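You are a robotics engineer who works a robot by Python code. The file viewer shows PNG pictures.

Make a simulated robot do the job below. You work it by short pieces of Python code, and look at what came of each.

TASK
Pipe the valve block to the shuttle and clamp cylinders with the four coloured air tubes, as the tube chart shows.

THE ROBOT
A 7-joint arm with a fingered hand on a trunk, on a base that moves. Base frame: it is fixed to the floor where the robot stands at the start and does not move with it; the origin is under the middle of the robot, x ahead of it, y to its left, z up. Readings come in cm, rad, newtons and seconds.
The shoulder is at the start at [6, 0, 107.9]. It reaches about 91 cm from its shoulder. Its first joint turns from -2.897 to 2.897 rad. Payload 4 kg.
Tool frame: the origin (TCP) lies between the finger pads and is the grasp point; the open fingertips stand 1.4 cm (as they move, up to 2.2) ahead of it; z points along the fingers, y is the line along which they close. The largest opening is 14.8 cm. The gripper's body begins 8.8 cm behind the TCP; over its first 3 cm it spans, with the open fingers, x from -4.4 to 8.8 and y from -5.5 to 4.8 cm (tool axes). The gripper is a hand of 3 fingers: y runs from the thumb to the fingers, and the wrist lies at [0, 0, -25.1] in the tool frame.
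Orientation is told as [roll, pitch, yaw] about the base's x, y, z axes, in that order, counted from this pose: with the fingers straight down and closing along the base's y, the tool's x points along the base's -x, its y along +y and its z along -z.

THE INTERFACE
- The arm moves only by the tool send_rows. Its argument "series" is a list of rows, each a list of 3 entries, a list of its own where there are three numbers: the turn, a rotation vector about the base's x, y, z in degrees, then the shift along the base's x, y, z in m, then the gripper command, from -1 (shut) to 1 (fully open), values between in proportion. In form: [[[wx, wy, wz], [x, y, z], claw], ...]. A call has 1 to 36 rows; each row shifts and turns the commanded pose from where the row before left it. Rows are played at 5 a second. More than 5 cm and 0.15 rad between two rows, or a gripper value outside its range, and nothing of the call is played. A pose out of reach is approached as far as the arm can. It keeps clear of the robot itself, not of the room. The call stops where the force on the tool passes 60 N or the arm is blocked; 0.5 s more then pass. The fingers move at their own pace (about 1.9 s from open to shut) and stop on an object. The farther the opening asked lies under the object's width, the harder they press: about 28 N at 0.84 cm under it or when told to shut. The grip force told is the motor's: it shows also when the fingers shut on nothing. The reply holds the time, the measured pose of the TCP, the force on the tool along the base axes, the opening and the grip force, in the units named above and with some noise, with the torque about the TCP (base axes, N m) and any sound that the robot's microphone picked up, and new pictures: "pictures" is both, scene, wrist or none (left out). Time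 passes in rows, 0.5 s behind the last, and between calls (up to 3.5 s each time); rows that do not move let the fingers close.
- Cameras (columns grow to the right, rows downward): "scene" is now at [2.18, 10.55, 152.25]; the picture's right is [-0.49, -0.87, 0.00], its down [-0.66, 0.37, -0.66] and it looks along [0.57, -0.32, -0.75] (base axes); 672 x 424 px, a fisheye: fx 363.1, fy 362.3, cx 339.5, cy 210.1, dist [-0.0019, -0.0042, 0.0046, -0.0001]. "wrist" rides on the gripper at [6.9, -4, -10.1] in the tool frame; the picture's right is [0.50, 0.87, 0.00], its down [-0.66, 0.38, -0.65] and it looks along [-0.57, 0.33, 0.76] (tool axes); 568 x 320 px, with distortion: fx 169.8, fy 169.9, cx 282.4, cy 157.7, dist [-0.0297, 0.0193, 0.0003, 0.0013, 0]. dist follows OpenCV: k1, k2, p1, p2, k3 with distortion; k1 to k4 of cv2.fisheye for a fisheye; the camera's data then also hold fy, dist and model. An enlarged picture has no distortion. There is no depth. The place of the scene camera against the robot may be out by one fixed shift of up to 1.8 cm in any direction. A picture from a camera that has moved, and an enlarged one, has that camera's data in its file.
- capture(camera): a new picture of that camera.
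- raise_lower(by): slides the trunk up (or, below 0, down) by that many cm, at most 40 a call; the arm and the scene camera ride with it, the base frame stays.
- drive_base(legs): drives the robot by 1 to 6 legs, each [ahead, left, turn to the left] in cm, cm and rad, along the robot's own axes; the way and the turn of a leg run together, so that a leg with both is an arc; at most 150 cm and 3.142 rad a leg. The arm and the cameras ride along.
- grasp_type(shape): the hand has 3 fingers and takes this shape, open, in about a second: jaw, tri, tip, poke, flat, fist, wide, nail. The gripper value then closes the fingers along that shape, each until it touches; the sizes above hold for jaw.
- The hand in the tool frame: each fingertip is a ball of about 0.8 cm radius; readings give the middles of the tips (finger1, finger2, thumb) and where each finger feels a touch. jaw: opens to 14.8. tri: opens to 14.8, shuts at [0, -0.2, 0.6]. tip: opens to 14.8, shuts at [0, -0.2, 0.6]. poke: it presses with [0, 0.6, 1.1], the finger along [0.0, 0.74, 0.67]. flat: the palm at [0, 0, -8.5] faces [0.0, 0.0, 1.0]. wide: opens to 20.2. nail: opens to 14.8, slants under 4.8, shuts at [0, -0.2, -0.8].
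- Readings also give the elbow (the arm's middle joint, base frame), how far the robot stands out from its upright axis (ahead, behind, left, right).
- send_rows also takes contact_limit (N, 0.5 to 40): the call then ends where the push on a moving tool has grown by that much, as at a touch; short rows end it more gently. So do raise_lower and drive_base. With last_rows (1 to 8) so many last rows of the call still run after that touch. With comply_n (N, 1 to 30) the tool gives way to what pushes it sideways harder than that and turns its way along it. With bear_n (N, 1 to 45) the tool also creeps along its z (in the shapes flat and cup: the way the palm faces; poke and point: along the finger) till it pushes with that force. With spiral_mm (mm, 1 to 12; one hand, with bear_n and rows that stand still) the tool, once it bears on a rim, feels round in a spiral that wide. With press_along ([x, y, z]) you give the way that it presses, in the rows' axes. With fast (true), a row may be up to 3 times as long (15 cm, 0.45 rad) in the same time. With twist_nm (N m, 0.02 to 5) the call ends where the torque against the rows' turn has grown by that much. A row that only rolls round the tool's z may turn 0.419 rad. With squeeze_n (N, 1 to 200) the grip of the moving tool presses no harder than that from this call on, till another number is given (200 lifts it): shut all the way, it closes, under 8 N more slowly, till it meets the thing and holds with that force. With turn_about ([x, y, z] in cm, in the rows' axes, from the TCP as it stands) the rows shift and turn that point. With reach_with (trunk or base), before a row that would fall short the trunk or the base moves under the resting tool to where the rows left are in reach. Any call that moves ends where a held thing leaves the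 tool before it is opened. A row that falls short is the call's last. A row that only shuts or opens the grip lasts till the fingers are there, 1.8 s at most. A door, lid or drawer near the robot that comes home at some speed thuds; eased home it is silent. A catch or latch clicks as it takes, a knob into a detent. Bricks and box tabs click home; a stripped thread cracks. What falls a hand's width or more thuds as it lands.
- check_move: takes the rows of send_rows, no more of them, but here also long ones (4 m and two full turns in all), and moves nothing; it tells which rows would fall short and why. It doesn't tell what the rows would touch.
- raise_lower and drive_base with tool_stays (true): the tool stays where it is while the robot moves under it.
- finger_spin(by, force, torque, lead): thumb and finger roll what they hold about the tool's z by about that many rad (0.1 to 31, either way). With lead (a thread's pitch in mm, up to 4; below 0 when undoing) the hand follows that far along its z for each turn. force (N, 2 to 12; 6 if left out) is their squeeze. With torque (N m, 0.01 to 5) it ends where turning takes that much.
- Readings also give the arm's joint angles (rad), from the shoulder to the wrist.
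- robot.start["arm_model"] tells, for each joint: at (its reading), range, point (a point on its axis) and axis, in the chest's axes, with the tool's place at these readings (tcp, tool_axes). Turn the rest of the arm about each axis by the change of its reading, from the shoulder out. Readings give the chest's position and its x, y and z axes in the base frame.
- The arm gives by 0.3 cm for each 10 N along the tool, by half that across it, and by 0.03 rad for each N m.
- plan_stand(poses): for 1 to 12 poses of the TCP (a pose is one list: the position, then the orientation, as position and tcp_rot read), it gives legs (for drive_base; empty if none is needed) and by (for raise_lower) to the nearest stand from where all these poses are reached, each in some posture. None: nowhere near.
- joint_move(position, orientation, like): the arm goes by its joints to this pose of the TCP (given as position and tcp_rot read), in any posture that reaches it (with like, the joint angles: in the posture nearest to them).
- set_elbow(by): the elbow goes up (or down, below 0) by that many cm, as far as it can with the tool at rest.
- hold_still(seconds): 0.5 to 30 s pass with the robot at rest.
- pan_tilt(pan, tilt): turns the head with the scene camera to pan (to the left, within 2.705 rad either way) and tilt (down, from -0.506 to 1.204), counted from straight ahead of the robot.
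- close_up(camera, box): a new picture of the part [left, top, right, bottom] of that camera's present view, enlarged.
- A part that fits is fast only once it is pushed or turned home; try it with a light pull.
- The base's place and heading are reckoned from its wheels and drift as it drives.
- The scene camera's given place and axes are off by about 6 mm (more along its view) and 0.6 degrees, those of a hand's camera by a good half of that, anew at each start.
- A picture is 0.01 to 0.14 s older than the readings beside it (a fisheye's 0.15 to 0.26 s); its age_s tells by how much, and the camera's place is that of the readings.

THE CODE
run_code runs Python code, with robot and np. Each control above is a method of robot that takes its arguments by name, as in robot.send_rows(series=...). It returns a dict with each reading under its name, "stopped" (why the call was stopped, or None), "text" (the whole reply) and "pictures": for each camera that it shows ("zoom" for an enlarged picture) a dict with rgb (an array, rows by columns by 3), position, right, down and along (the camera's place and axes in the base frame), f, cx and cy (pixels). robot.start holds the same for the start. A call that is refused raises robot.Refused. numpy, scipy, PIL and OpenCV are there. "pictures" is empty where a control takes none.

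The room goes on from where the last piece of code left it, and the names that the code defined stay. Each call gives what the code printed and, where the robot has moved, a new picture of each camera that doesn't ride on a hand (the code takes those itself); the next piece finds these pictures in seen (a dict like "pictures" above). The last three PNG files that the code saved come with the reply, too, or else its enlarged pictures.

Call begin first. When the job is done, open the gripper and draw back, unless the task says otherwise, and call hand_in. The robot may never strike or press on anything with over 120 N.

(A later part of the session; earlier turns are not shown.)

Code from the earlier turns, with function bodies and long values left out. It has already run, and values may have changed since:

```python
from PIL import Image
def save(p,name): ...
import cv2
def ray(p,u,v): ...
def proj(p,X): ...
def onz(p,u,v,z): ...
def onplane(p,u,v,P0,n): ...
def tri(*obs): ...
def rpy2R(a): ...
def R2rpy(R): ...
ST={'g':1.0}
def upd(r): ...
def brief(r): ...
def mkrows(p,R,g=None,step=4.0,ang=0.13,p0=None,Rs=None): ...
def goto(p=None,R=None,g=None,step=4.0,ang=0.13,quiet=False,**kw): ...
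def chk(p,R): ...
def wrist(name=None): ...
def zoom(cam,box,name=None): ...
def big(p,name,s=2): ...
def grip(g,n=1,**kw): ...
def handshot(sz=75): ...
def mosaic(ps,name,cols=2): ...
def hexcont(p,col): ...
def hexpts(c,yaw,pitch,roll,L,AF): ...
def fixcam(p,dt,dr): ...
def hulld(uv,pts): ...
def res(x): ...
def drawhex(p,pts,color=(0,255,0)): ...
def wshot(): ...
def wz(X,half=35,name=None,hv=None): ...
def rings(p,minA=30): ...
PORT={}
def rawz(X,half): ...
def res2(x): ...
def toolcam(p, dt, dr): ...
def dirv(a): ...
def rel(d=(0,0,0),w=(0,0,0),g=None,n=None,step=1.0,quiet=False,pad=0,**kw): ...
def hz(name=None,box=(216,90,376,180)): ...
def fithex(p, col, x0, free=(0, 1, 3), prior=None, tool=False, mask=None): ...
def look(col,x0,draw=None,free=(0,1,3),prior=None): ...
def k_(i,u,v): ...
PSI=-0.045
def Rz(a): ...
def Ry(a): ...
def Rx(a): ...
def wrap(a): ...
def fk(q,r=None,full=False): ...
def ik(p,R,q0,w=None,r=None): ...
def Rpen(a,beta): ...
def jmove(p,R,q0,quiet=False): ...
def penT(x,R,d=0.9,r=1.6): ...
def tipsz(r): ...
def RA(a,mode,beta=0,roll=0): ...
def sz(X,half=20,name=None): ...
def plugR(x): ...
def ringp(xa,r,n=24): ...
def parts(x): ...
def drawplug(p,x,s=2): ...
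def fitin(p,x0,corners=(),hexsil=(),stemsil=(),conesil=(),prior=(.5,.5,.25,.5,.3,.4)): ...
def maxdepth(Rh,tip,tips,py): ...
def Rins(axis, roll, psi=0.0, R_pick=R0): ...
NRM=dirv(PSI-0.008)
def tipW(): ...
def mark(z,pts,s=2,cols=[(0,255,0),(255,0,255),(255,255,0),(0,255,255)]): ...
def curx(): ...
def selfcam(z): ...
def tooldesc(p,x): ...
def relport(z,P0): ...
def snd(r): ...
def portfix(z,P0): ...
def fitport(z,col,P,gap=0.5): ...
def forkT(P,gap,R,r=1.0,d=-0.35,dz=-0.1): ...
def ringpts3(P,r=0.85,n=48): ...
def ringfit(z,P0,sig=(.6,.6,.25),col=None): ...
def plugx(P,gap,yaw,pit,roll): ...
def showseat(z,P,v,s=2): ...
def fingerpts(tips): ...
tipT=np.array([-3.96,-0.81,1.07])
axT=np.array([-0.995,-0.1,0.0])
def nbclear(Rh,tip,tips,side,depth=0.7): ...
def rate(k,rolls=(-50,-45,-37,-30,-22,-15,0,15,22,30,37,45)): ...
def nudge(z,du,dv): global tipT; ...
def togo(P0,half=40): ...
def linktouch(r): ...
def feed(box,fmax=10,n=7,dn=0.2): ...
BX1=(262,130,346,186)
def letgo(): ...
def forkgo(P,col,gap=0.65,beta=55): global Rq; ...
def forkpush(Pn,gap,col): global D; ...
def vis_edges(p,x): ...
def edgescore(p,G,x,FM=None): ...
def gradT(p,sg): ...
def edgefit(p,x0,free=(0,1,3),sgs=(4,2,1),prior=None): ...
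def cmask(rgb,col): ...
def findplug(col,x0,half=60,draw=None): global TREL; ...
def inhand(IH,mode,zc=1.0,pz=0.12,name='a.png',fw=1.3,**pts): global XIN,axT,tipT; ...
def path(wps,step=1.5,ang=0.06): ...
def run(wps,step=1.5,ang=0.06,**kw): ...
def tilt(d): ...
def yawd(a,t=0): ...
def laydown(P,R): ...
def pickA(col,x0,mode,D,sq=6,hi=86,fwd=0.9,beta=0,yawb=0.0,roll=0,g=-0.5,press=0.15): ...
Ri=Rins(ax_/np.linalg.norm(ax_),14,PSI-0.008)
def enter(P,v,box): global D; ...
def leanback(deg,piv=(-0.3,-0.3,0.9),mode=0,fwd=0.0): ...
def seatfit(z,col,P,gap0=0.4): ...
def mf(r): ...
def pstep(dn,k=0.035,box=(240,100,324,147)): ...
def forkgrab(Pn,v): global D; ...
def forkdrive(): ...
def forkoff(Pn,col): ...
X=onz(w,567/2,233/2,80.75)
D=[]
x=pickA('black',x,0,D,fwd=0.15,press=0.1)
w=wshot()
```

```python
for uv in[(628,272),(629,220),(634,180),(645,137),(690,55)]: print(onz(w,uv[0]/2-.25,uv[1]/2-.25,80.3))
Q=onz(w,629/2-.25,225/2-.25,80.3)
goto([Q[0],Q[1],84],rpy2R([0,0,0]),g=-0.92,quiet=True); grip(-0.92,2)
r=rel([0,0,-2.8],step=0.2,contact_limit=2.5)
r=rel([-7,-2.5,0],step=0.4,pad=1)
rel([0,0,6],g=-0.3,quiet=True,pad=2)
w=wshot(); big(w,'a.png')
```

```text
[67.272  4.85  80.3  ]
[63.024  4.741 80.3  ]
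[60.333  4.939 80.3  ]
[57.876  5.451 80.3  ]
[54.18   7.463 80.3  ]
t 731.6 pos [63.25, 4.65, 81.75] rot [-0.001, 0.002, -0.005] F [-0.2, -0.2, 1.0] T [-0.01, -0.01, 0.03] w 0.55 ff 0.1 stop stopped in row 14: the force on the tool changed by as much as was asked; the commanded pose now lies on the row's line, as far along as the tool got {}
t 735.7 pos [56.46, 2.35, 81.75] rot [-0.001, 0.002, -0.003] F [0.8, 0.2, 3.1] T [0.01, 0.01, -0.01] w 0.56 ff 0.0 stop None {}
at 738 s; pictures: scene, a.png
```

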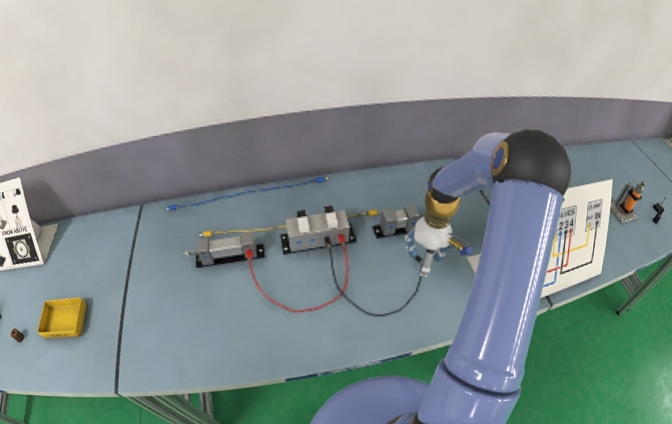

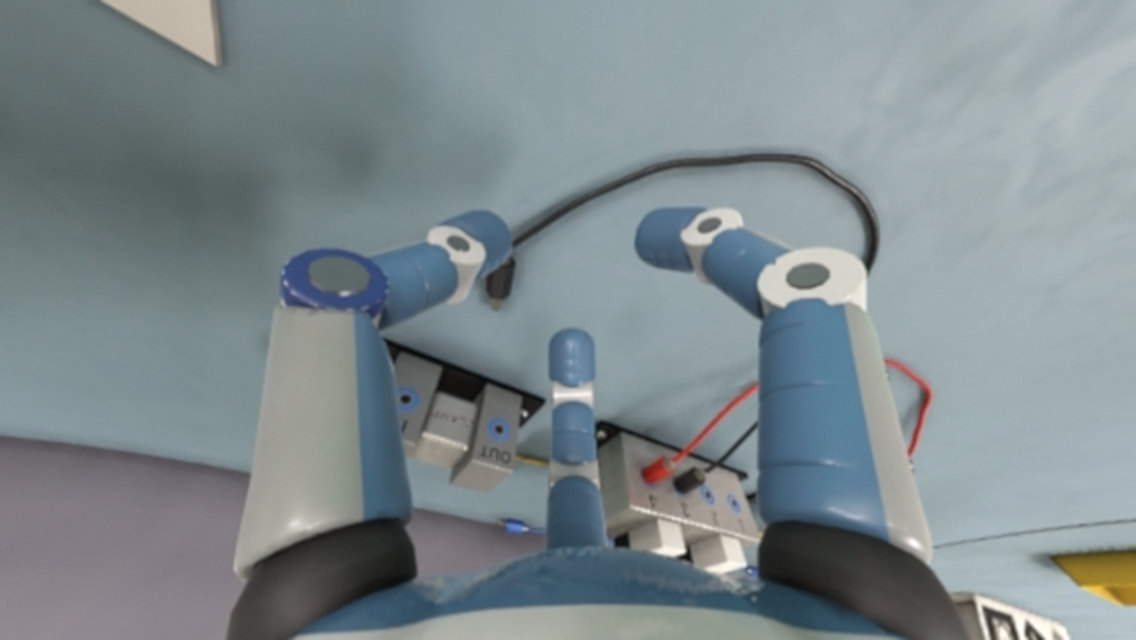

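```python
def pickA(col,x0,mode,D,sq=6,hi=86,fwd=0.95,beta=0,yawb=0.0,roll=0,g=-0.5,press=0.15):
    x=np.array(x0,float)
    def RT(x,R=None):
        R=RA(x[3]+yawb,mode,beta,roll) if R is None else R
        side=R@(np.array([0,-1.,0]) if mode==0 else np.array([.866,.5,0]))
        T=x[:3]-dirv(x[3])*fwd-side*0.4-R[:,2]*0.6; return R,T
    def refit(x,draw=None,tol=0.6):
        x2=findplug(col,x,draw=draw)
        assert np.linalg.norm(x2[:2]-x[:2])<tol and abs(wrap(x2[3]-x[3]))<0.25,'fit jumped'
        return x2
    def clear(r): assert np.linalg.norm(r['force'])<4 and not r['stopped'],'touch'
    R,T=RT(x); goto([x[0],x[1],hi],R,g=g,quiet=True,contact_limit=4 if ST['p'][2]<hi+3 else None) if ST['p'][2]<hi+3 else goto([x[0],x[1],hi],R,g=g,quiet=True); clear(rel(pad=1,quiet=True))
    x=refit(x,D,1.0)
    R,T=RT(x); T[2]=83.3
    goto(T,R,quiet=True,step=0.7); clear(rel(pad=1,quiet=True))
    x=refit(x)
    _,T=RT(x,R); d=T-TREL; d[2]=81.9-TREL[2]; clear(rel(d,step=0.3,pad=2,quiet=True))
    for i in range(2):
        x=refit(x,D if i==0 else None)
        _,T=RT(x,R); d=T-TREL; d[2]=0; print('  corr',d, 'fwd now %.2f'%((x[:3]-TREL)@dirv(x[3])))
        if np.linalg.norm(d)<0.08: break
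        clear(rel(d*0.8,pad=2,quiet=True))
    r=rel([0,0,-0.9],step=0.12,contact_limit=2.0,quiet=True)
    r=rel([0,0,-press],g=-0.7,n=2,pad=2,quiet=True)
    r=rel([0,0,-0.12],g=-1,n=4,pad=7,squeeze_n=sq); print(r['fingertips'],tipsz(r),r.get('mean force'))
    D.append(hz()['rgb'])
    return x
X=onz(w,501/2,280/2,80.75); a=onz(w,497/2,308/2,80.75)-X; a=np.arctan2(a[1],a[0]); print(X,a)
D=[]
goto([X[0],X[1],88],RA(a,1),g=-0.5,quiet=True); rel(pad=1,quiet=True)
x=findplug('black',[*X,a,0,0],draw=D)
x=pickA('black',x,1,D,fwd=1.0)
r=rel([0,0,3],step=0.4,pad=8); print(r['fingertips']); IH=hz('b.png',(238,115,334,180)); D.append(IH['rgb'])
mosaic([cv2.resize(d,(568,320)) for d in D[1:]],'a.png')
```

```text
[62.197  0.72  80.75 ] 0.2827008892313181
plug [61.989  0.532 80.75   0.283] err 0.31 in tool [ 0.229 -0.464  7.272]
plug [61.882  0.701 80.75   0.285] err 0.31 in tool [0.144 0.05  5.109]
plug [61.995  0.565 80.75   0.287] err 0.33 in tool [-0.094  1.094  2.52 ]
plug [62.005  0.567 80.75   0.286] err 0.32 in tool [-0.248  1.058  1.179]
  corr [ 0.062 -0.071  0.   ] fwd now 1.04
plug [62.005  0.565 80.75   0.285] err 0.32 in tool [-0.249  1.056  1.179]
  corr [ 0.061 -0.071  0.   ] fwd now 1.04
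t 747.9 pos [61.07, -0.24, 81.49] rot [0.001, 0.003, -0.766] F [0.2, -0.8, 0.5] T [-0.05, -0.03, -0.01] w 3.8 ff 0.0 stop stopped in row 6: the force on the tool changed by as much as was asked; the commanded pose now lies on the row's line, as far along as the tool got {'touch': [None, [-2.25, 1.18, 1.47], None]}
t 752.1 pos [61.11, -0.05, 81.44] rot [0.001, 0.003, -0.766] F [-0.2, 0.1, 2.7] T [0.06, 0.01, 0.03] w 1.93 ff 5.7 stop None {'touch': [[0.91, 0.74, 0.69], [-0.68, 0.79, 0.69], [0.09, -1.0, 0.57]]}
[[1.43, 0.81, 0.55], [-1.21, 0.6, 0.37], [0.04, -1.46, 0.51]] [80.9  81.07 80.93] [-0.28, -0.12, 3.21]
t 755.4 pos [61.14, -0.15, 84.21] rot [0.001, 0.005, -0.766] F [-0.7, 0.2, -0.2] T [-0.02, 0.0, 0.0] w 1.42 ff 5.7 stop None {'touch': [[0.56, 0.61, 1.05], [-0.7, 0.57, 1.06], [0.06, -0.66, 1.02]]}
[[1.08, 0.45, 0.42], [-1.13, 0.45, 0.41], [-0.02, -1.01, 0.29]]
at 755 s; pictures: scene, b.png, a.png
```

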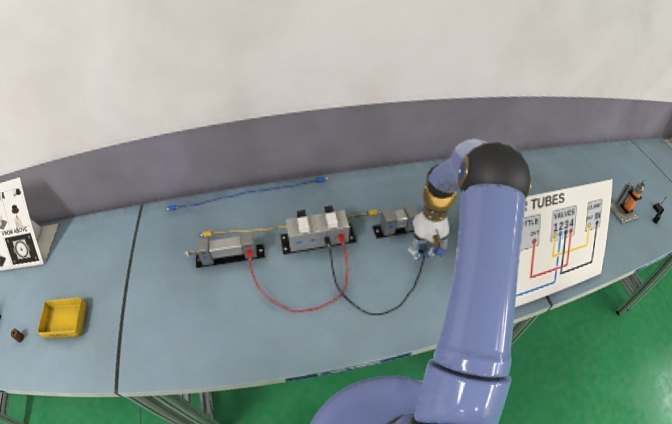

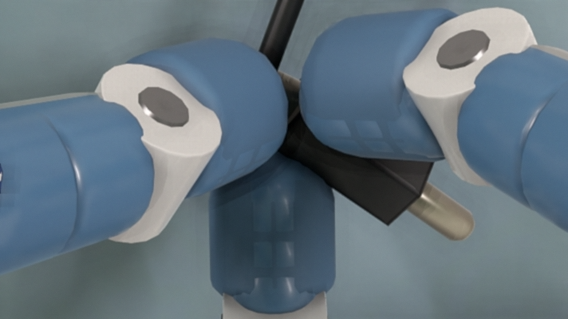

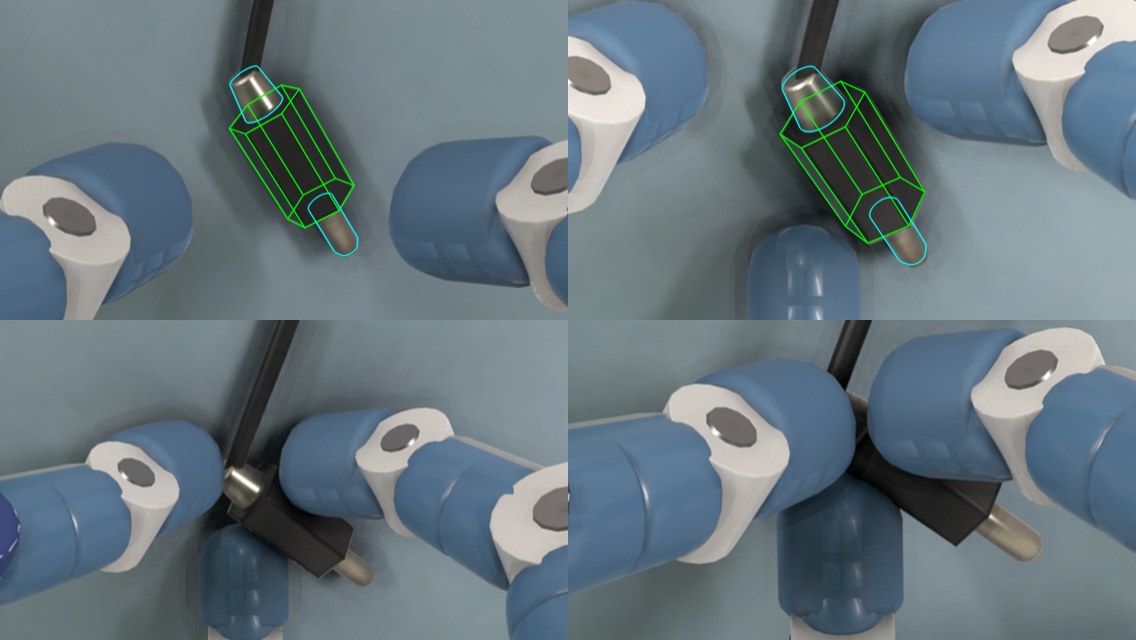

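```python
xi=inhand(IH,1,fw=1.2,pz=.15,zc=1.0,corners=[(421,196),(388,225)],hexsil=[(345,198),(335,190),(432,166)],stemsil=[(432,183),(470,213),(474,225),(466,237),(453,240),(410,209)],conesil=[(281,72),(298,83)])
rate('CIN',(-30,-15,0,8,15,22,30,37))
r=upd(robot.hold_still(seconds=2)); IH2=hz('b.png',(238,115,334,180))
```

```text
cost 5.2
centre [-0.076  1.254  1.016] axis [-0.071  0.982 -0.177] tip [-0.261  3.807  0.556]
mirrored [-3.427 -1.677  0.556] [-0.886 -0.429 -0.177]
(-30, -15, 0, 8, 15, 22, 30, 37)
CIN [0.1  0.46 1.3  1.49 1.4  1.43 1.48 1.52]
nb -1 [ 1.81  1.4   0.77  0.36 -0.03 -0.45 -0.91 -1.27]
nb 1 [-0.94 -0.05  0.77  1.14  1.41  1.64  1.84  2.  ]
at 757 s; pictures: scene, a.png, b.png
```

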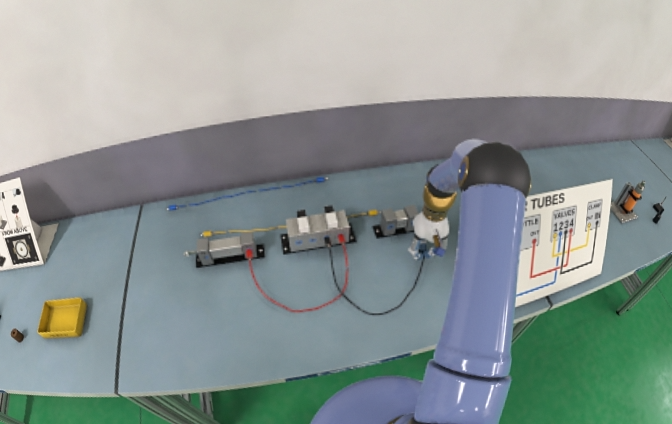

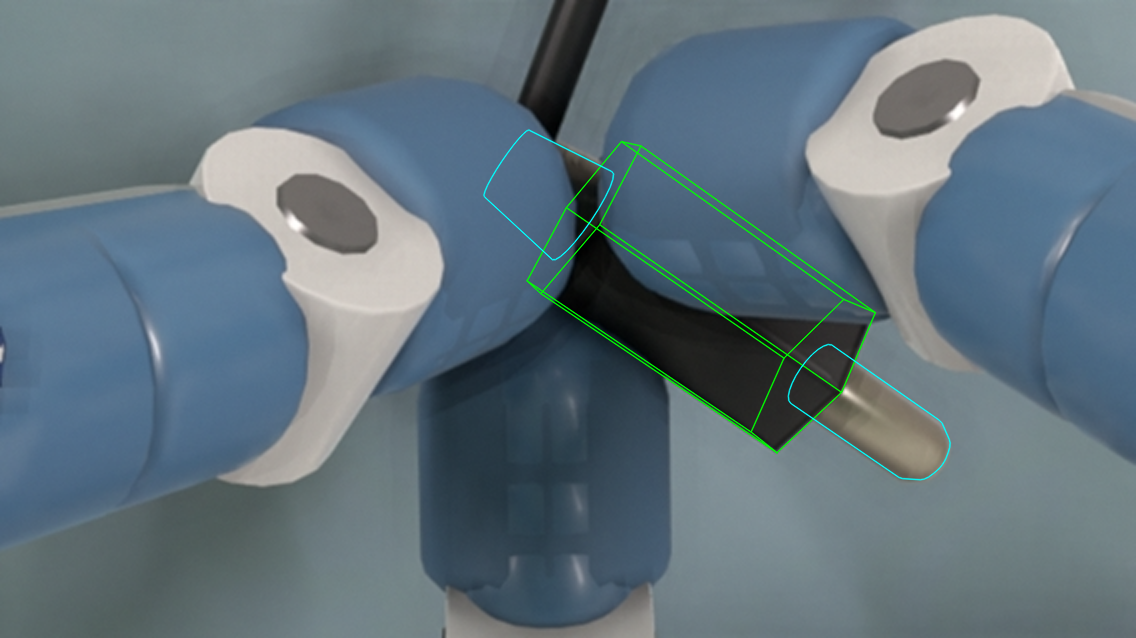

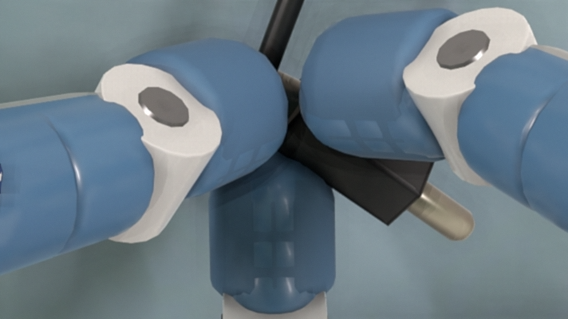

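```python
def preins(k,roll,pf=0.7,dist=3.5,off=(0,0,0)):
    global Ri
    ax_=axT.copy(); ax_[2]*=pf
    Ri=Rins(ax_/np.linalg.norm(ax_),roll,PSI-0.008); P0=PORT[k]+np.array(off)
    goto(P0-NRM*dist-Ri@tipT,Ri,step=0.8,ang=0.06); rel(pad=2,quiet=True); print(ST['r']['joint angles'],ST['r']['fingertips'])
    z=wz(P0-NRM*1.6+[0,0,0.3],62); q=selfcam(z)
    for g in rings(z):
        o,d=ray(q,g[0],g[1]); print(g,o+d*(1.70*z['f']/g[2])/(d@q['along']))
    Image.fromarray(drawplug(q,curx())).save('a.png'); return z
z=preins('CIN',15)
```

```text
t 760.8 pos [65.1, -1.48, 85.14] rot [-0.1, 0.27, -1.541] F [-0.2, 0.0, -1.0] T [-0.01, 0.01, 0.0] w 1.42 ff 5.7 stop None {'touch': [[0.61, 0.61, 0.95], [-0.71, 0.56, 1.11], None]}
[0.522, 1.264, 0.065, 0.803, 0.115, 1.306, -0.604] [[1.08, 0.45, 0.42], [-1.13, 0.45, 0.41], [-0.02, -1.01, 0.29]]
[320.254 190.084  87.466  56.738] [71.556 -1.699 84.47 ]
[456.877 192.722 261.698 184.757] [65.921  1.127 92.783]
at 762 s; pictures: scene, a.png
```

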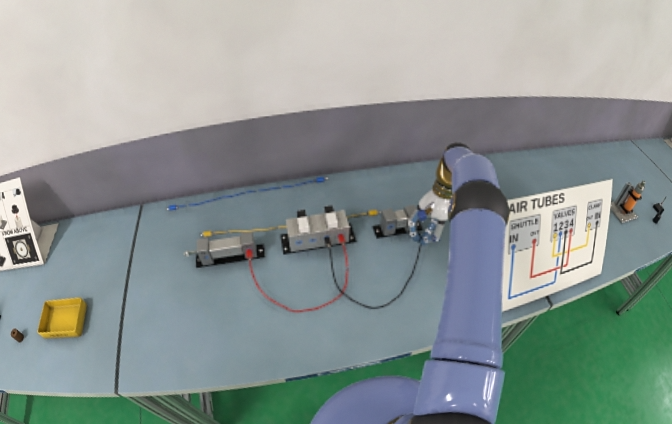

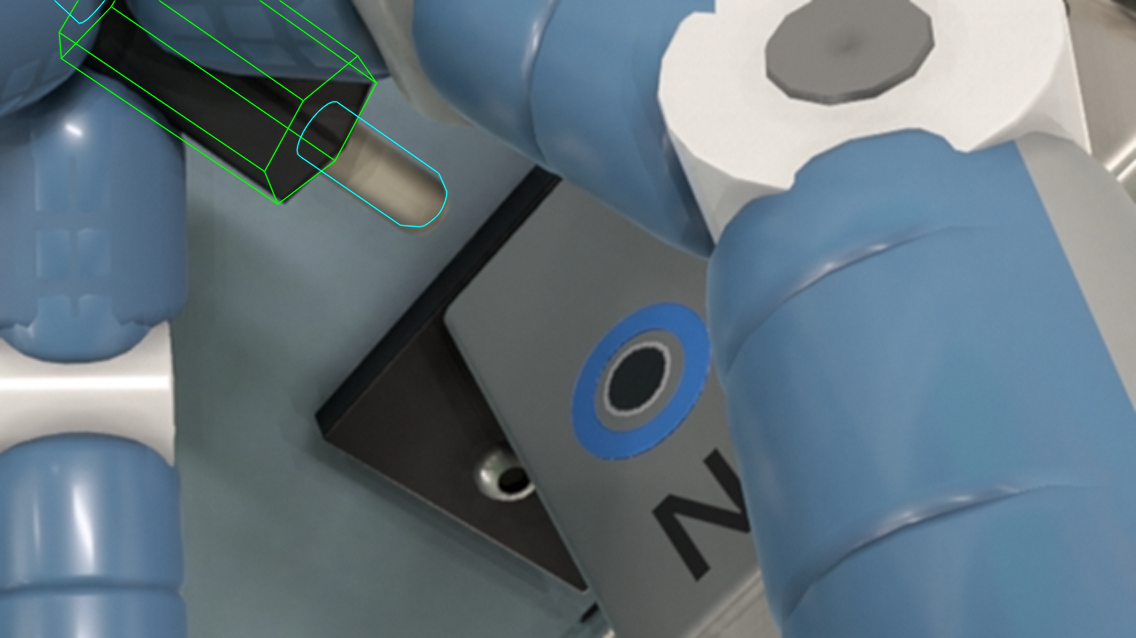

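```python
nudge(z,0,2)
P=onz(selfcam(z),320.3,190.1,84.2); print(P)
v=P-tipW(); rel(v-NRM*1.9,step=0.5,pad=2,contact_limit=3,quiet=True)
D=[]
P,v,im=togo(P); D.append(im)
rel(v-NRM*1.1,step=0.4,pad=2,contact_limit=3,quiet=True)
P,v,im=togo(P); D.append(im); mosaic([cv2.resize(d,(568,320)) for d in D],'a.png')
```

```text
[71.766 -1.776 84.2  ]
port [71.703 -1.583 84.384] e 0.31 to go (n,lat,up) [ 1.921 -0.021  0.085]
port [71.709 -1.534 84.219] e 0.30 to go (n,lat,up) [ 1.058 -0.058 -0.   ]
at 764 s; pictures: scene, a.png
```

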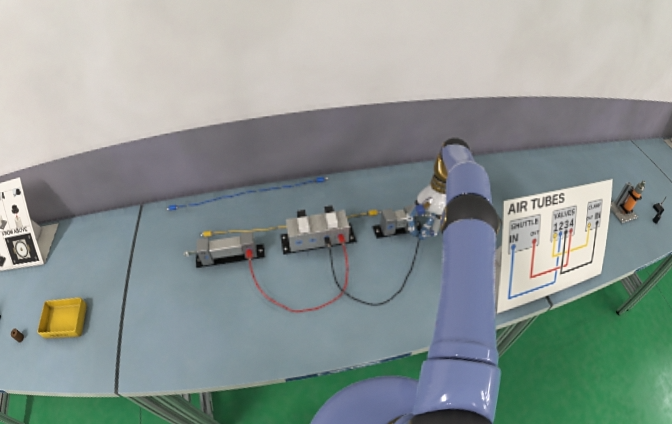

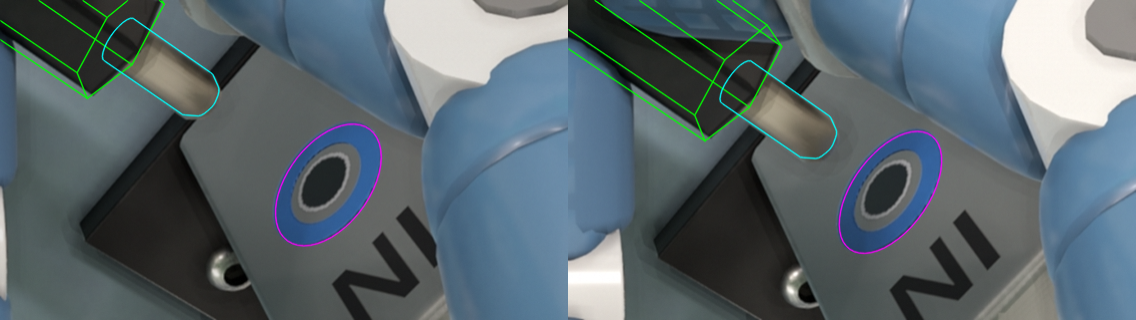

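```python
P=enter(P,v,BX1)
```

```text
port [71.707 -1.564 84.064] e 0.37 to go (n,lat,up) [ 0.49   0.042 -0.115]
t 768.4 pos [68.09, -1.56, 85.11] rot [-0.102, 0.269, -1.541] F [-0.8, 0.0, -0.7] T [-0.02, 0.01, -0.02] w 1.41 ff 5.5 stop None {'touch': [[0.6, 0.58, 0.96], [-0.69, 0.55, 1.1], None]}
at 768 s; pictures: scene, a.png
```

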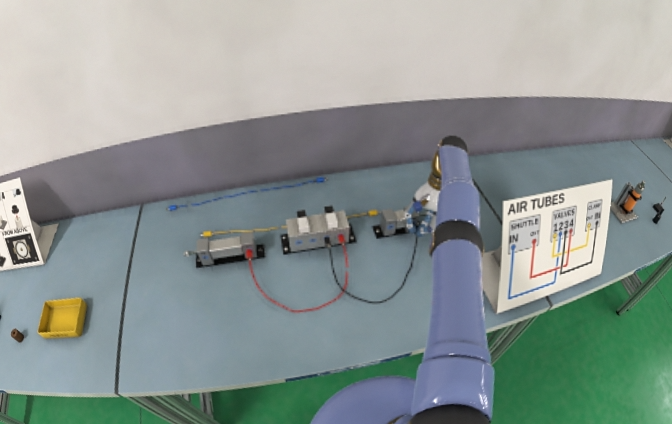

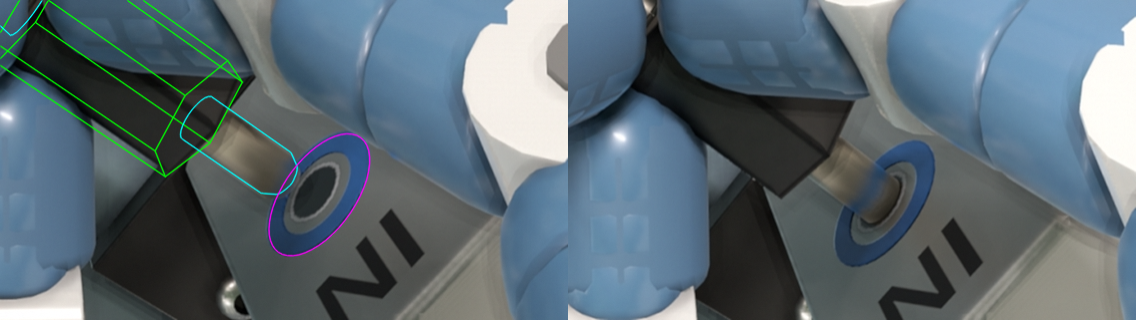

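```python
def feed(box,fmax=10,n=7,dn=0.2):
    for i in range(n):
        r=pstep(dn,box=box); print('   ',r.get('touch'))
        if -mf(r)@NRM>fmax or snd(r) or linktouch(r) or r['stopped']: break
    return r
D=[]; BX1=(270,125,354,181)
print(ST['r']['joint angles'])
r=feed(BX1,fmax=7.5,n=5)
mosaic([cv2.resize(d,(568,320)) for d in D[-4:]],'a.png')
```

```text
[0.482, 1.553, 0.044, 0.204, 0.134, 1.609, -0.552]
[68.09, -1.56, 85.1] [-0.26, -0.07, -0.04] [[1.08, 0.45, 0.42], [-1.11, 0.31, 0.36], [-0.02, -1.01, 0.29]] 6.4 [] None
    [[0.61, 0.68, 0.94], [-0.69, 0.6, 0.95], None]
[68.09, -1.56, 85.1] None [[1.08, 0.45, 0.42], [-1.11, 0.31, 0.36], [-0.02, -1.01, 0.29]] 6.0 [] None
    [[0.68, 0.59, 0.98], [-0.67, 0.59, 0.98], None]
[68.23, -1.56, 85.19] [-0.84, 0.06, -0.37] [[1.12, 0.37, 0.38], [-1.15, 0.32, 0.35], [-0.02, -1.01, 0.29]] 5.8 [] None
    [[0.6, 0.53, 1.0], [-0.74, 0.51, 1.08], [0.08, -0.49, 0.88]]
[68.23, -1.56, 85.18] [-1.01, -0.31, -0.7] [[1.12, 0.37, 0.38], [-1.15, 0.32, 0.35], [-0.02, -1.01, 0.29]] 5.6 [] None
    [[0.56, 0.61, 1.11], [-0.77, 0.54, 1.11], [0.08, -0.48, 0.93]]
[68.32, -1.64, 85.08] [-1.1, -0.16, -0.98] [[1.12, 0.37, 0.38], [-1.12, 0.22, 0.39], [-0.02, -1.01, 0.29]] 5.9 [] None
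    [[0.63, 0.52, 0.95], [-0.69, 0.47, 1.12], [0.01, -0.5, 0.93]]
at 775 s; pictures: scene, a.png
```

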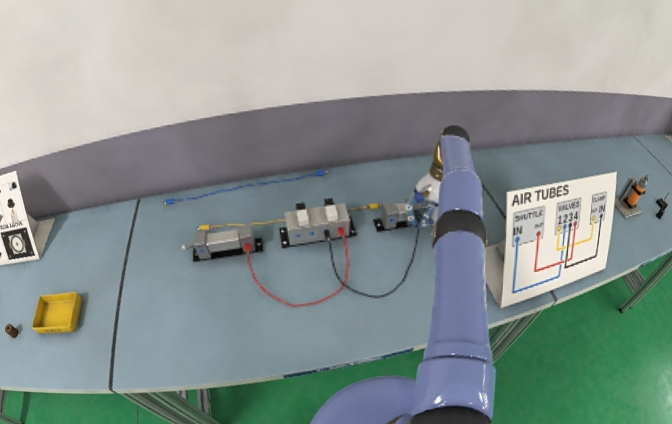

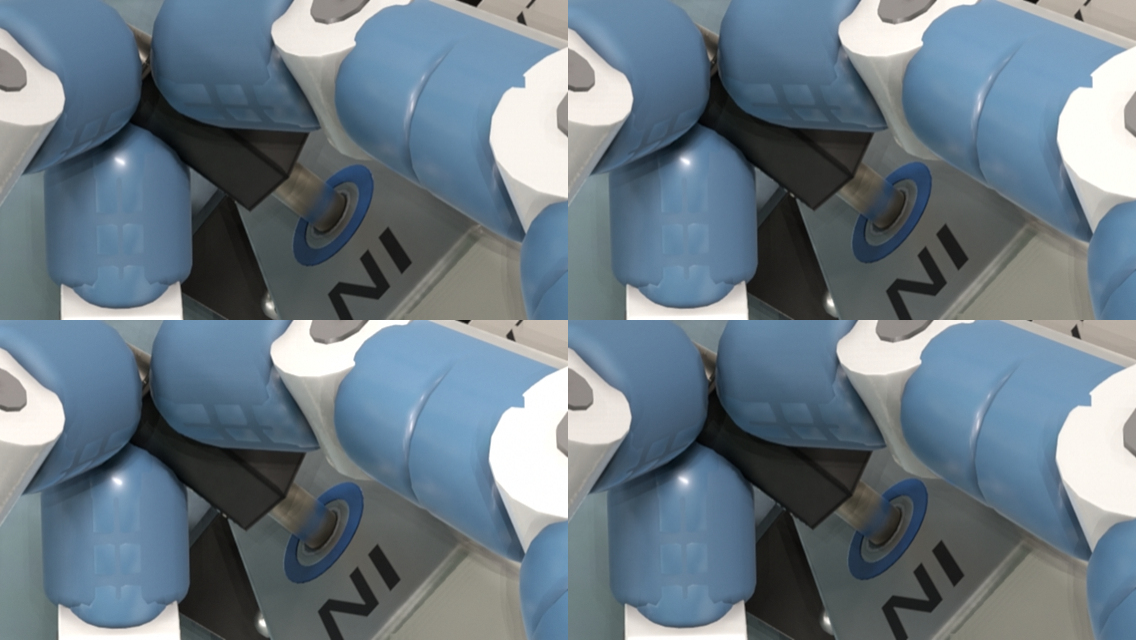

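```python
print(ST['r']['trunk travel left (down, up)'],ST['r']['joint angles'])
r=rel(-NRM*2.5,step=0.3,pad=2)
r=upd(robot.drive_base(legs=[[5,-5,0]],tool_stays=True)); brief(r); print(r['robot x, y, heading'],r['joint angles'])
up=r['trunk travel left (down, up)'][1]
if up>1.5: r=upd(robot.raise_lower(by=up-0.8,tool_stays=True)); brief(r)
rel(pad=2,quiet=True)
D=[]
P,v,im=togo(P); D.append(im)
mosaic([cv2.resize(d,(568,320)) for d in D],'a.png')
```

```text
[-57.2, 1.8] [0.475, 1.482, -0.007, 0.26, 0.185, 1.625, -0.553]
t 777.5 pos [66.0, -1.42, 85.04] rot [-0.102, 0.269, -1.541] F [0.3, 0.8, -0.3] T [0.0, -0.01, 0.02] w 1.43 ff 6.4 stop None {'touch': [[0.61, 0.59, 0.96], [-0.65, 0.54, 1.1], [-0.02, -0.35, 0.76]]}
t 779.6 pos [65.99, -1.42, 85.03] rot [-0.102, 0.269, -1.541] F [0.9, 0.4, 0.2] T [-0.01, -0.03, -0.01] w 1.43 ff 5.6 stop None {'touch': [[0.57, 0.65, 0.95], [-0.75, 0.49, 1.12], None]}
[11.4, 18.66, -0.021] [0.457, 1.012, 0.002, 1.26, 0.202, 1.101, -0.634]
t 780.6 pos [65.93, -1.36, 85.1] rot [-0.102, 0.269, -1.541] F [0.5, 0.6, 0.3] T [-0.01, -0.01, 0.02] w 1.43 ff 6.2 stop None {'touch': [[0.59, 0.52, 1.04], [-0.8, 0.51, 1.1], None]}
port [71.559 -1.571 84.369] e 0.32 to go (n,lat,up) [ 1.896 -0.191  0.21 ]
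at 781 s; pictures: scene, a.png
```

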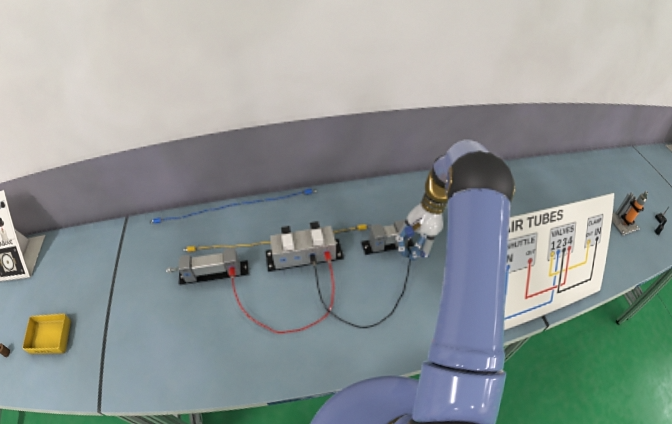

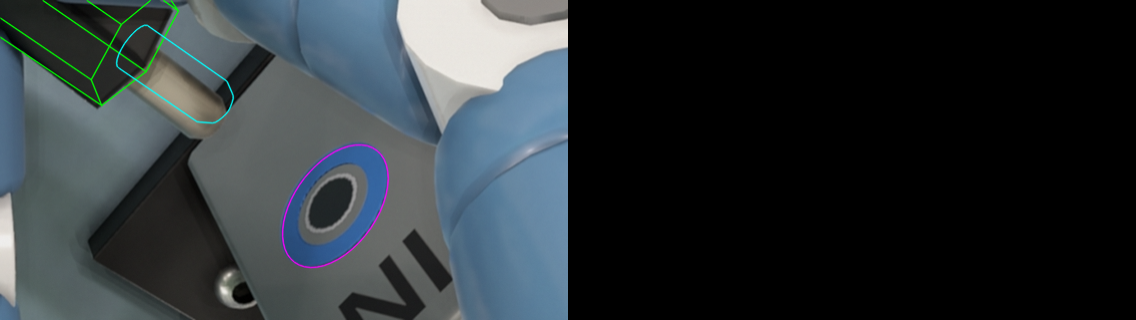

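```python
IH=hz('b.png',(238,115,334,180))
q=selfcam(IH); Image.fromarray(drawplug(q,curx())).save('a.png')
```

```text
at 781 s; pictures: b.png, a.png
```

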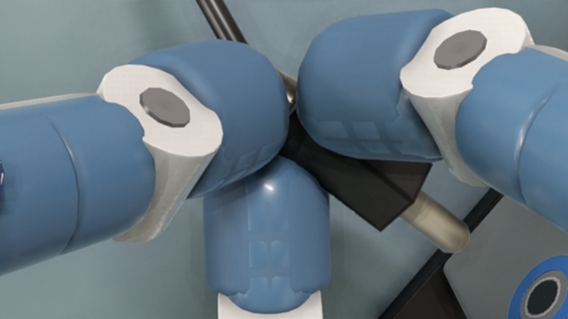

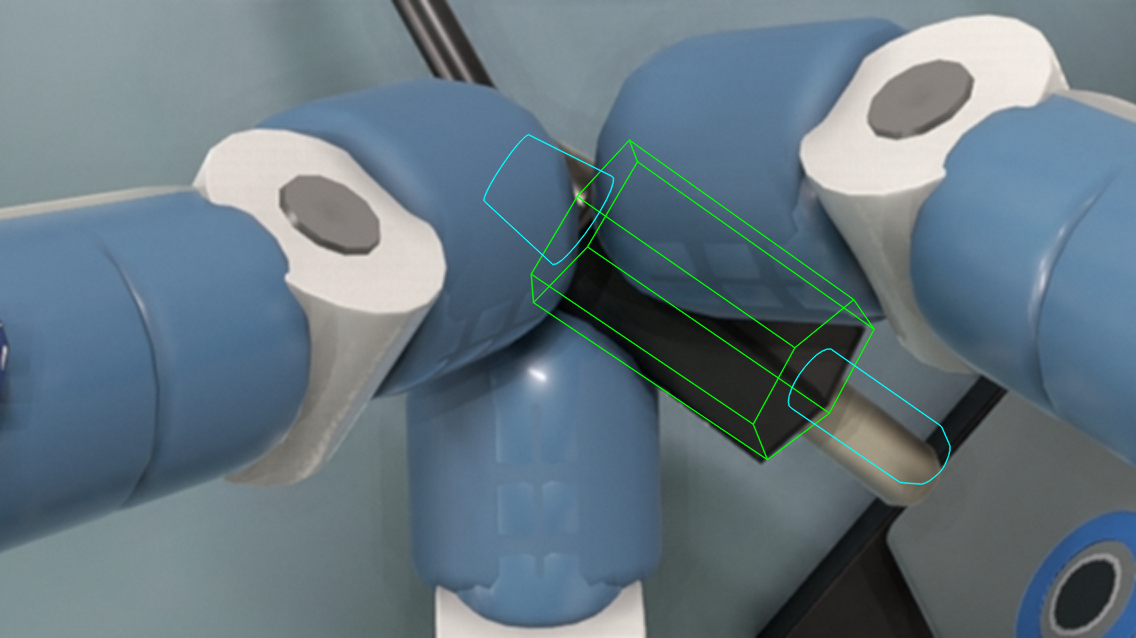

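```python
xi=inhand(IH,1,fw=1.2,pz=.1,zc=1.0,corners=[(414,202),(381,232)],hexsil=[(340,201),(331,193),(429,172)],stemsil=[(424,193),(466,225),(470,236),(461,249),(447,253),(403,217)],conesil=[(281,72),(296,81)],name='b.png')
ax_=axT.copy(); ax_[2]*=0.7; Ri=Rins(ax_/np.linalg.norm(ax_),15,PSI-0.008)
goto(P-NRM*1.8-Ri@tipT,Ri,step=0.4,ang=0.04,quiet=True); rel(pad=2,quiet=True)
P,v,im=togo(P)
rel(v-NRM*1.0,step=0.4,pad=2,contact_limit=3,quiet=True)
P,v,im=togo(P)
P=enter(P,v,BX1)
```

```text
cost 5.0
centre [-0.172  1.267  1.014] axis [-0.092  0.958 -0.271] tip [-0.412  3.758  0.309]
mirrored [-3.46  -1.522  0.309] [-0.876 -0.399 -0.271]
port [71.644 -1.641 84.186] e 0.32 to go (n,lat,up) [ 1.843 -0.037 -0.07 ]
port [71.718 -1.696 84.392] e 0.30 to go (n,lat,up) [ 1.004  0.026 -0.111]
port [71.696 -1.662 84.196] e 0.31 to go (n,lat,up) [ 0.545 -0.044 -0.016]
t 788.0 pos [68.36, -1.72, 85.24] rot [-0.17, 0.275, -1.529] F [-2.5, -0.5, 0.2] T [0.01, 0.0, -0.02] w 1.43 ff 5.2 stop stopped in row 10: the force on the tool changed by as much as was asked; the commanded pose now lies on the row's line, as far along as the tool got {'touch': [[0.59, 0.48, 0.96], [-0.68, 0.5, 1.02], [0.04, -0.27, 0.62]]}
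at 788 s; pictures: scene, b.png, a.png
```

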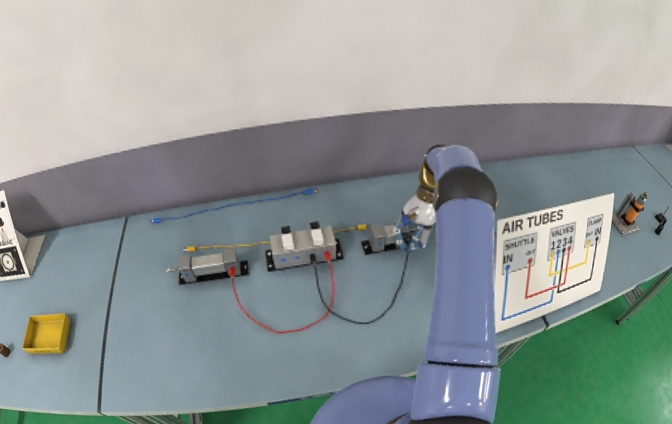

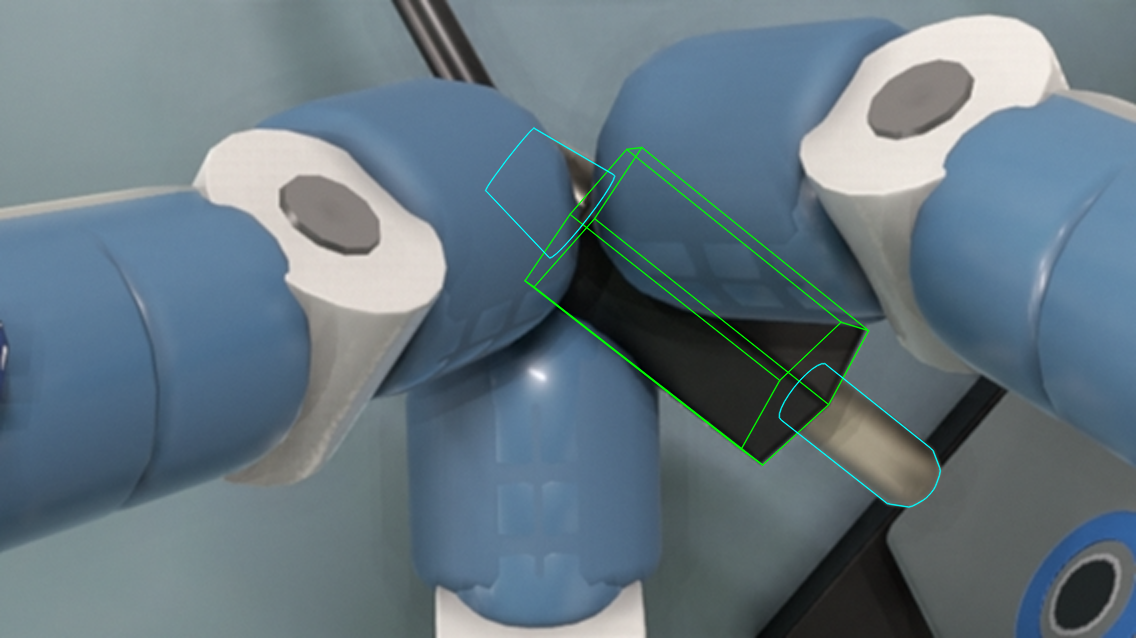

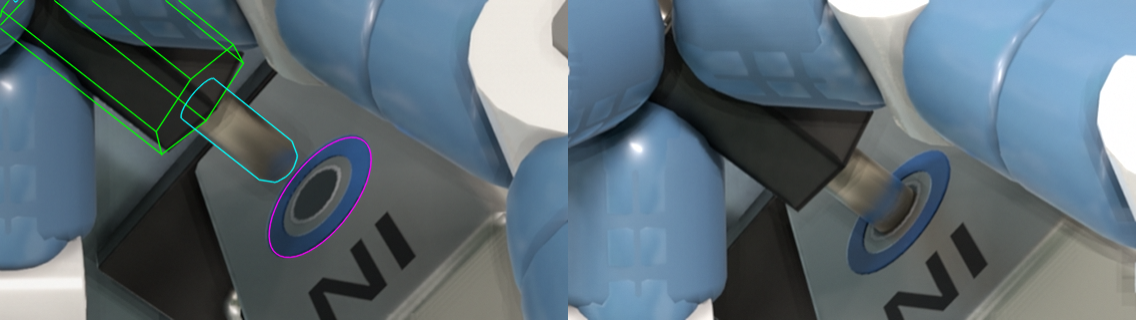

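```python
D=[]
r=feed(BX1,fmax=7.0,n=4)
mosaic([cv2.resize(d,(568,320)) for d in D[-4:]],'a.png')
```

```text
[68.54, -1.86, 85.15] [-2.69, 0.23, 0.03] [[1.1, 0.34, 0.41], [-1.07, 0.16, 0.4], [-0.03, -0.98, 0.37]] 6.0 [] None
    [[0.67, 0.52, 0.95], [-0.53, 0.45, 0.96], [0.0, -0.44, 0.79]]
[68.66, -1.79, 85.06] [-4.09, -0.4, 0.05] [[1.1, 0.34, 0.41], [-1.07, 0.16, 0.4], [0.0, -1.0, 0.36]] 6.1 [] None
    [[0.59, 0.52, 1.03], [-0.63, 0.39, 0.98], [-0.03, -0.57, 0.89]]
[68.86, -1.81, 85.09] [-5.13, 0.08, 0.47] [[1.1, 0.34, 0.41], [-1.07, 0.16, 0.4], [-0.02, -1.05, 0.36]] 6.1 [] None
    [[0.63, 0.41, 0.93], [-0.59, 0.36, 1.03], [0.01, -0.82, 0.87]]
[69.02, -1.77, 85.14] [-5.15, 0.27, 0.6] [[1.1, 0.34, 0.41], [-1.07, 0.16, 0.4], [-0.02, -1.05, 0.36]] 5.6 [] None
    [[0.7, 0.49, 1.12], [-0.54, 0.39, 1.13], [-0.05, -0.71, 1.0]]
at 793 s; pictures: scene, a.png
```

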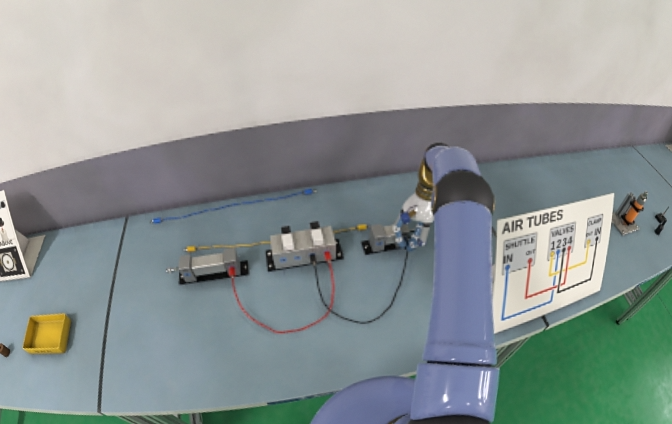

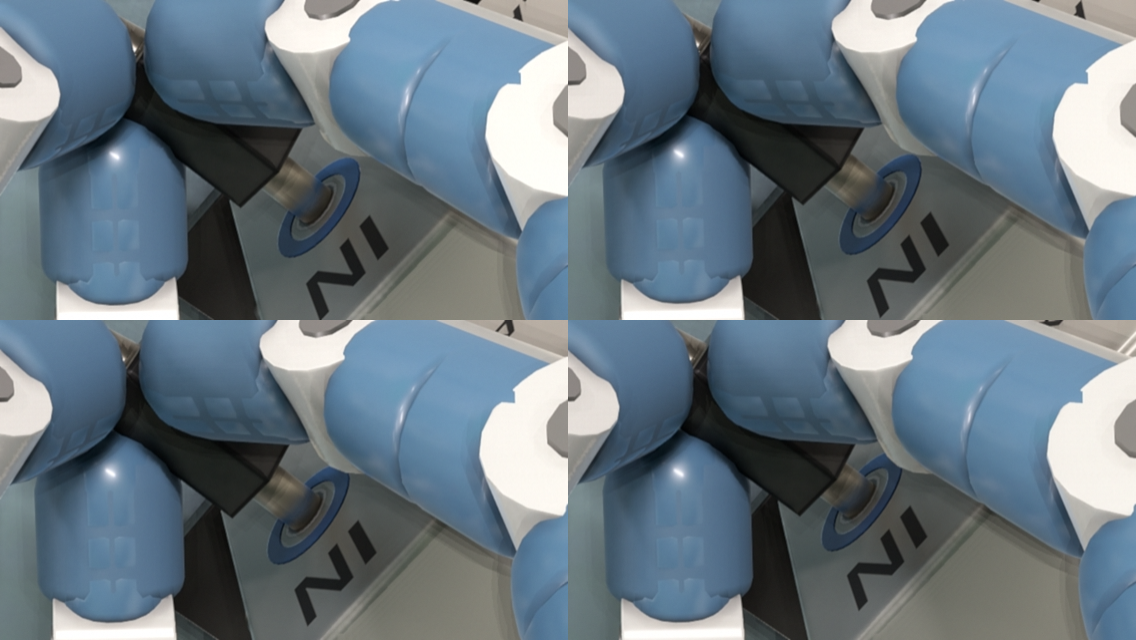

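```python
D=[]
r=feed(BX1,fmax=7.5,n=3)
mosaic([cv2.resize(d,(568,320)) for d in D[-4:]],'a.png')
```

```text
[69.15, -2.02, 85.19] [-6.74, 0.09, 0.27] [[1.1, 0.34, 0.41], [-1.07, 0.16, 0.4], [0.06, -1.19, 0.44]] 6.0 [] None
    [[0.7, 0.58, 1.1], [-0.7, 0.45, 1.03], [-0.03, -1.09, 0.93]]
[69.27, -1.91, 85.08] [-7.39, 0.48, 0.53] [[1.1, 0.34, 0.41], [-1.07, 0.16, 0.4], [-0.03, -1.3, 0.45]] 6.5 [] None
    [[0.67, 0.46, 1.07], [-0.71, 0.36, 1.11], [-0.04, -1.17, 1.1]]
[69.5, -2.07, 85.25] [-8.27, 0.3, 0.25] [[1.1, 0.34, 0.41], [-1.07, 0.16, 0.4], [0.0, -1.45, 0.55]] 6.3 [] None
    [[0.69, 0.52, 1.11], [-0.7, 0.35, 1.18], [0.02, -1.24, 1.11]]
at 797 s; pictures: scene, a.png
```

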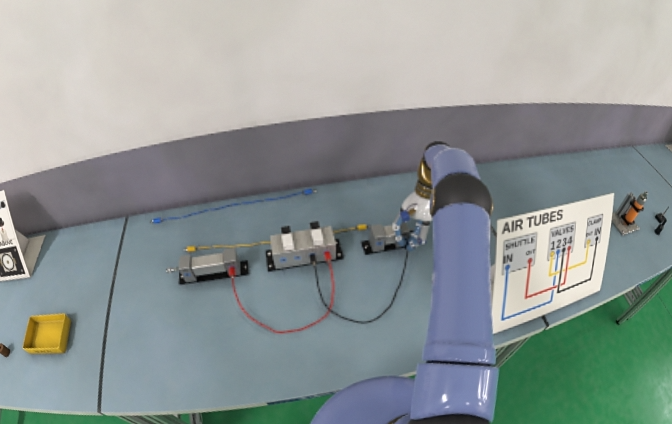

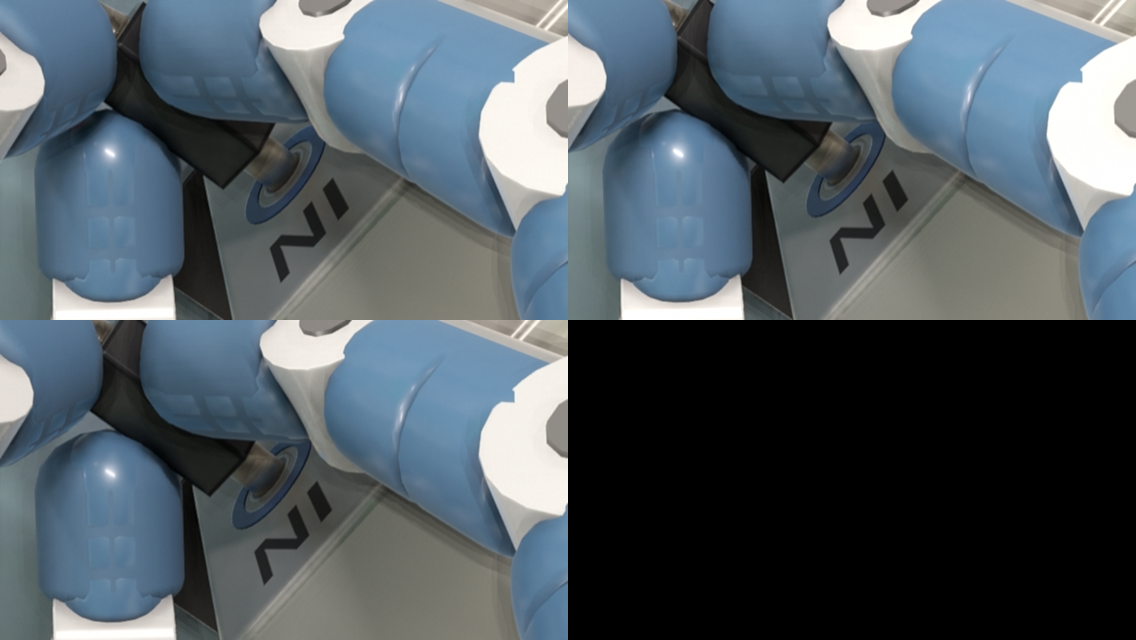

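```python
def letgo():
    F=-mf(ST['r'])@NRM
    rel(-NRM*0.035*F,step=0.2,pad=1,quiet=True)
    r=rel(-NRM*0.15-ST['R'][:,2]*0.25,g=-0.76,n=2,pad=2); 
    r=rel(-NRM*0.5-ST['R'][:,2]*0.6,g=-0.68,n=3,pad=1)
    r=rel(-NRM*0.7-ST['R'][:,2]*2.5,step=0.6,pad=1)
    r=rel(-NRM*2+[0,0,6],step=1.5,g=-0.4,quiet=True)
letgo()
Pn,v=forkgo(P,'black',gap=0.8)
```

```text
t 798.9 pos [69.43, -1.82, 85.54] rot [-0.169, 0.275, -1.528] F [0.2, -0.2, -1.1] T [0.02, 0.02, -0.02] w 1.8 ff 0.1 stop None {}
t 799.8 pos [69.01, -2.02, 86.05] rot [-0.169, 0.275, -1.528] F [0.2, -0.2, 0.6] T [0.01, -0.01, 0.01] w 2.34 ff 0.1 stop None {}
t 801.3 pos [68.81, -2.54, 88.55] rot [-0.169, 0.275, -1.528] F [0.4, 0.0, 0.3] T [-0.03, -0.01, 0.0] w 2.34 ff 0.0 stop None {}
[71.542 -1.73  84.093] 0.33743222163244024 [ 0.717 -0.049 -0.017  0.253] 0.3051669412539548
t 809.1 pos [67.86, -1.64, 86.51] rot [0.626, 0.789, -2.391] F [0.3, -0.3, 0.1] T [0.0, -0.02, -0.01] w 3.32 ff 0.1 stop None {}
[71.587 -1.713 84.129] 0.2897948029783639 [ 0.732 -0.067  0.011  0.237] 0.2989829646109684
at 809 s; pictures: scene, a.png
```

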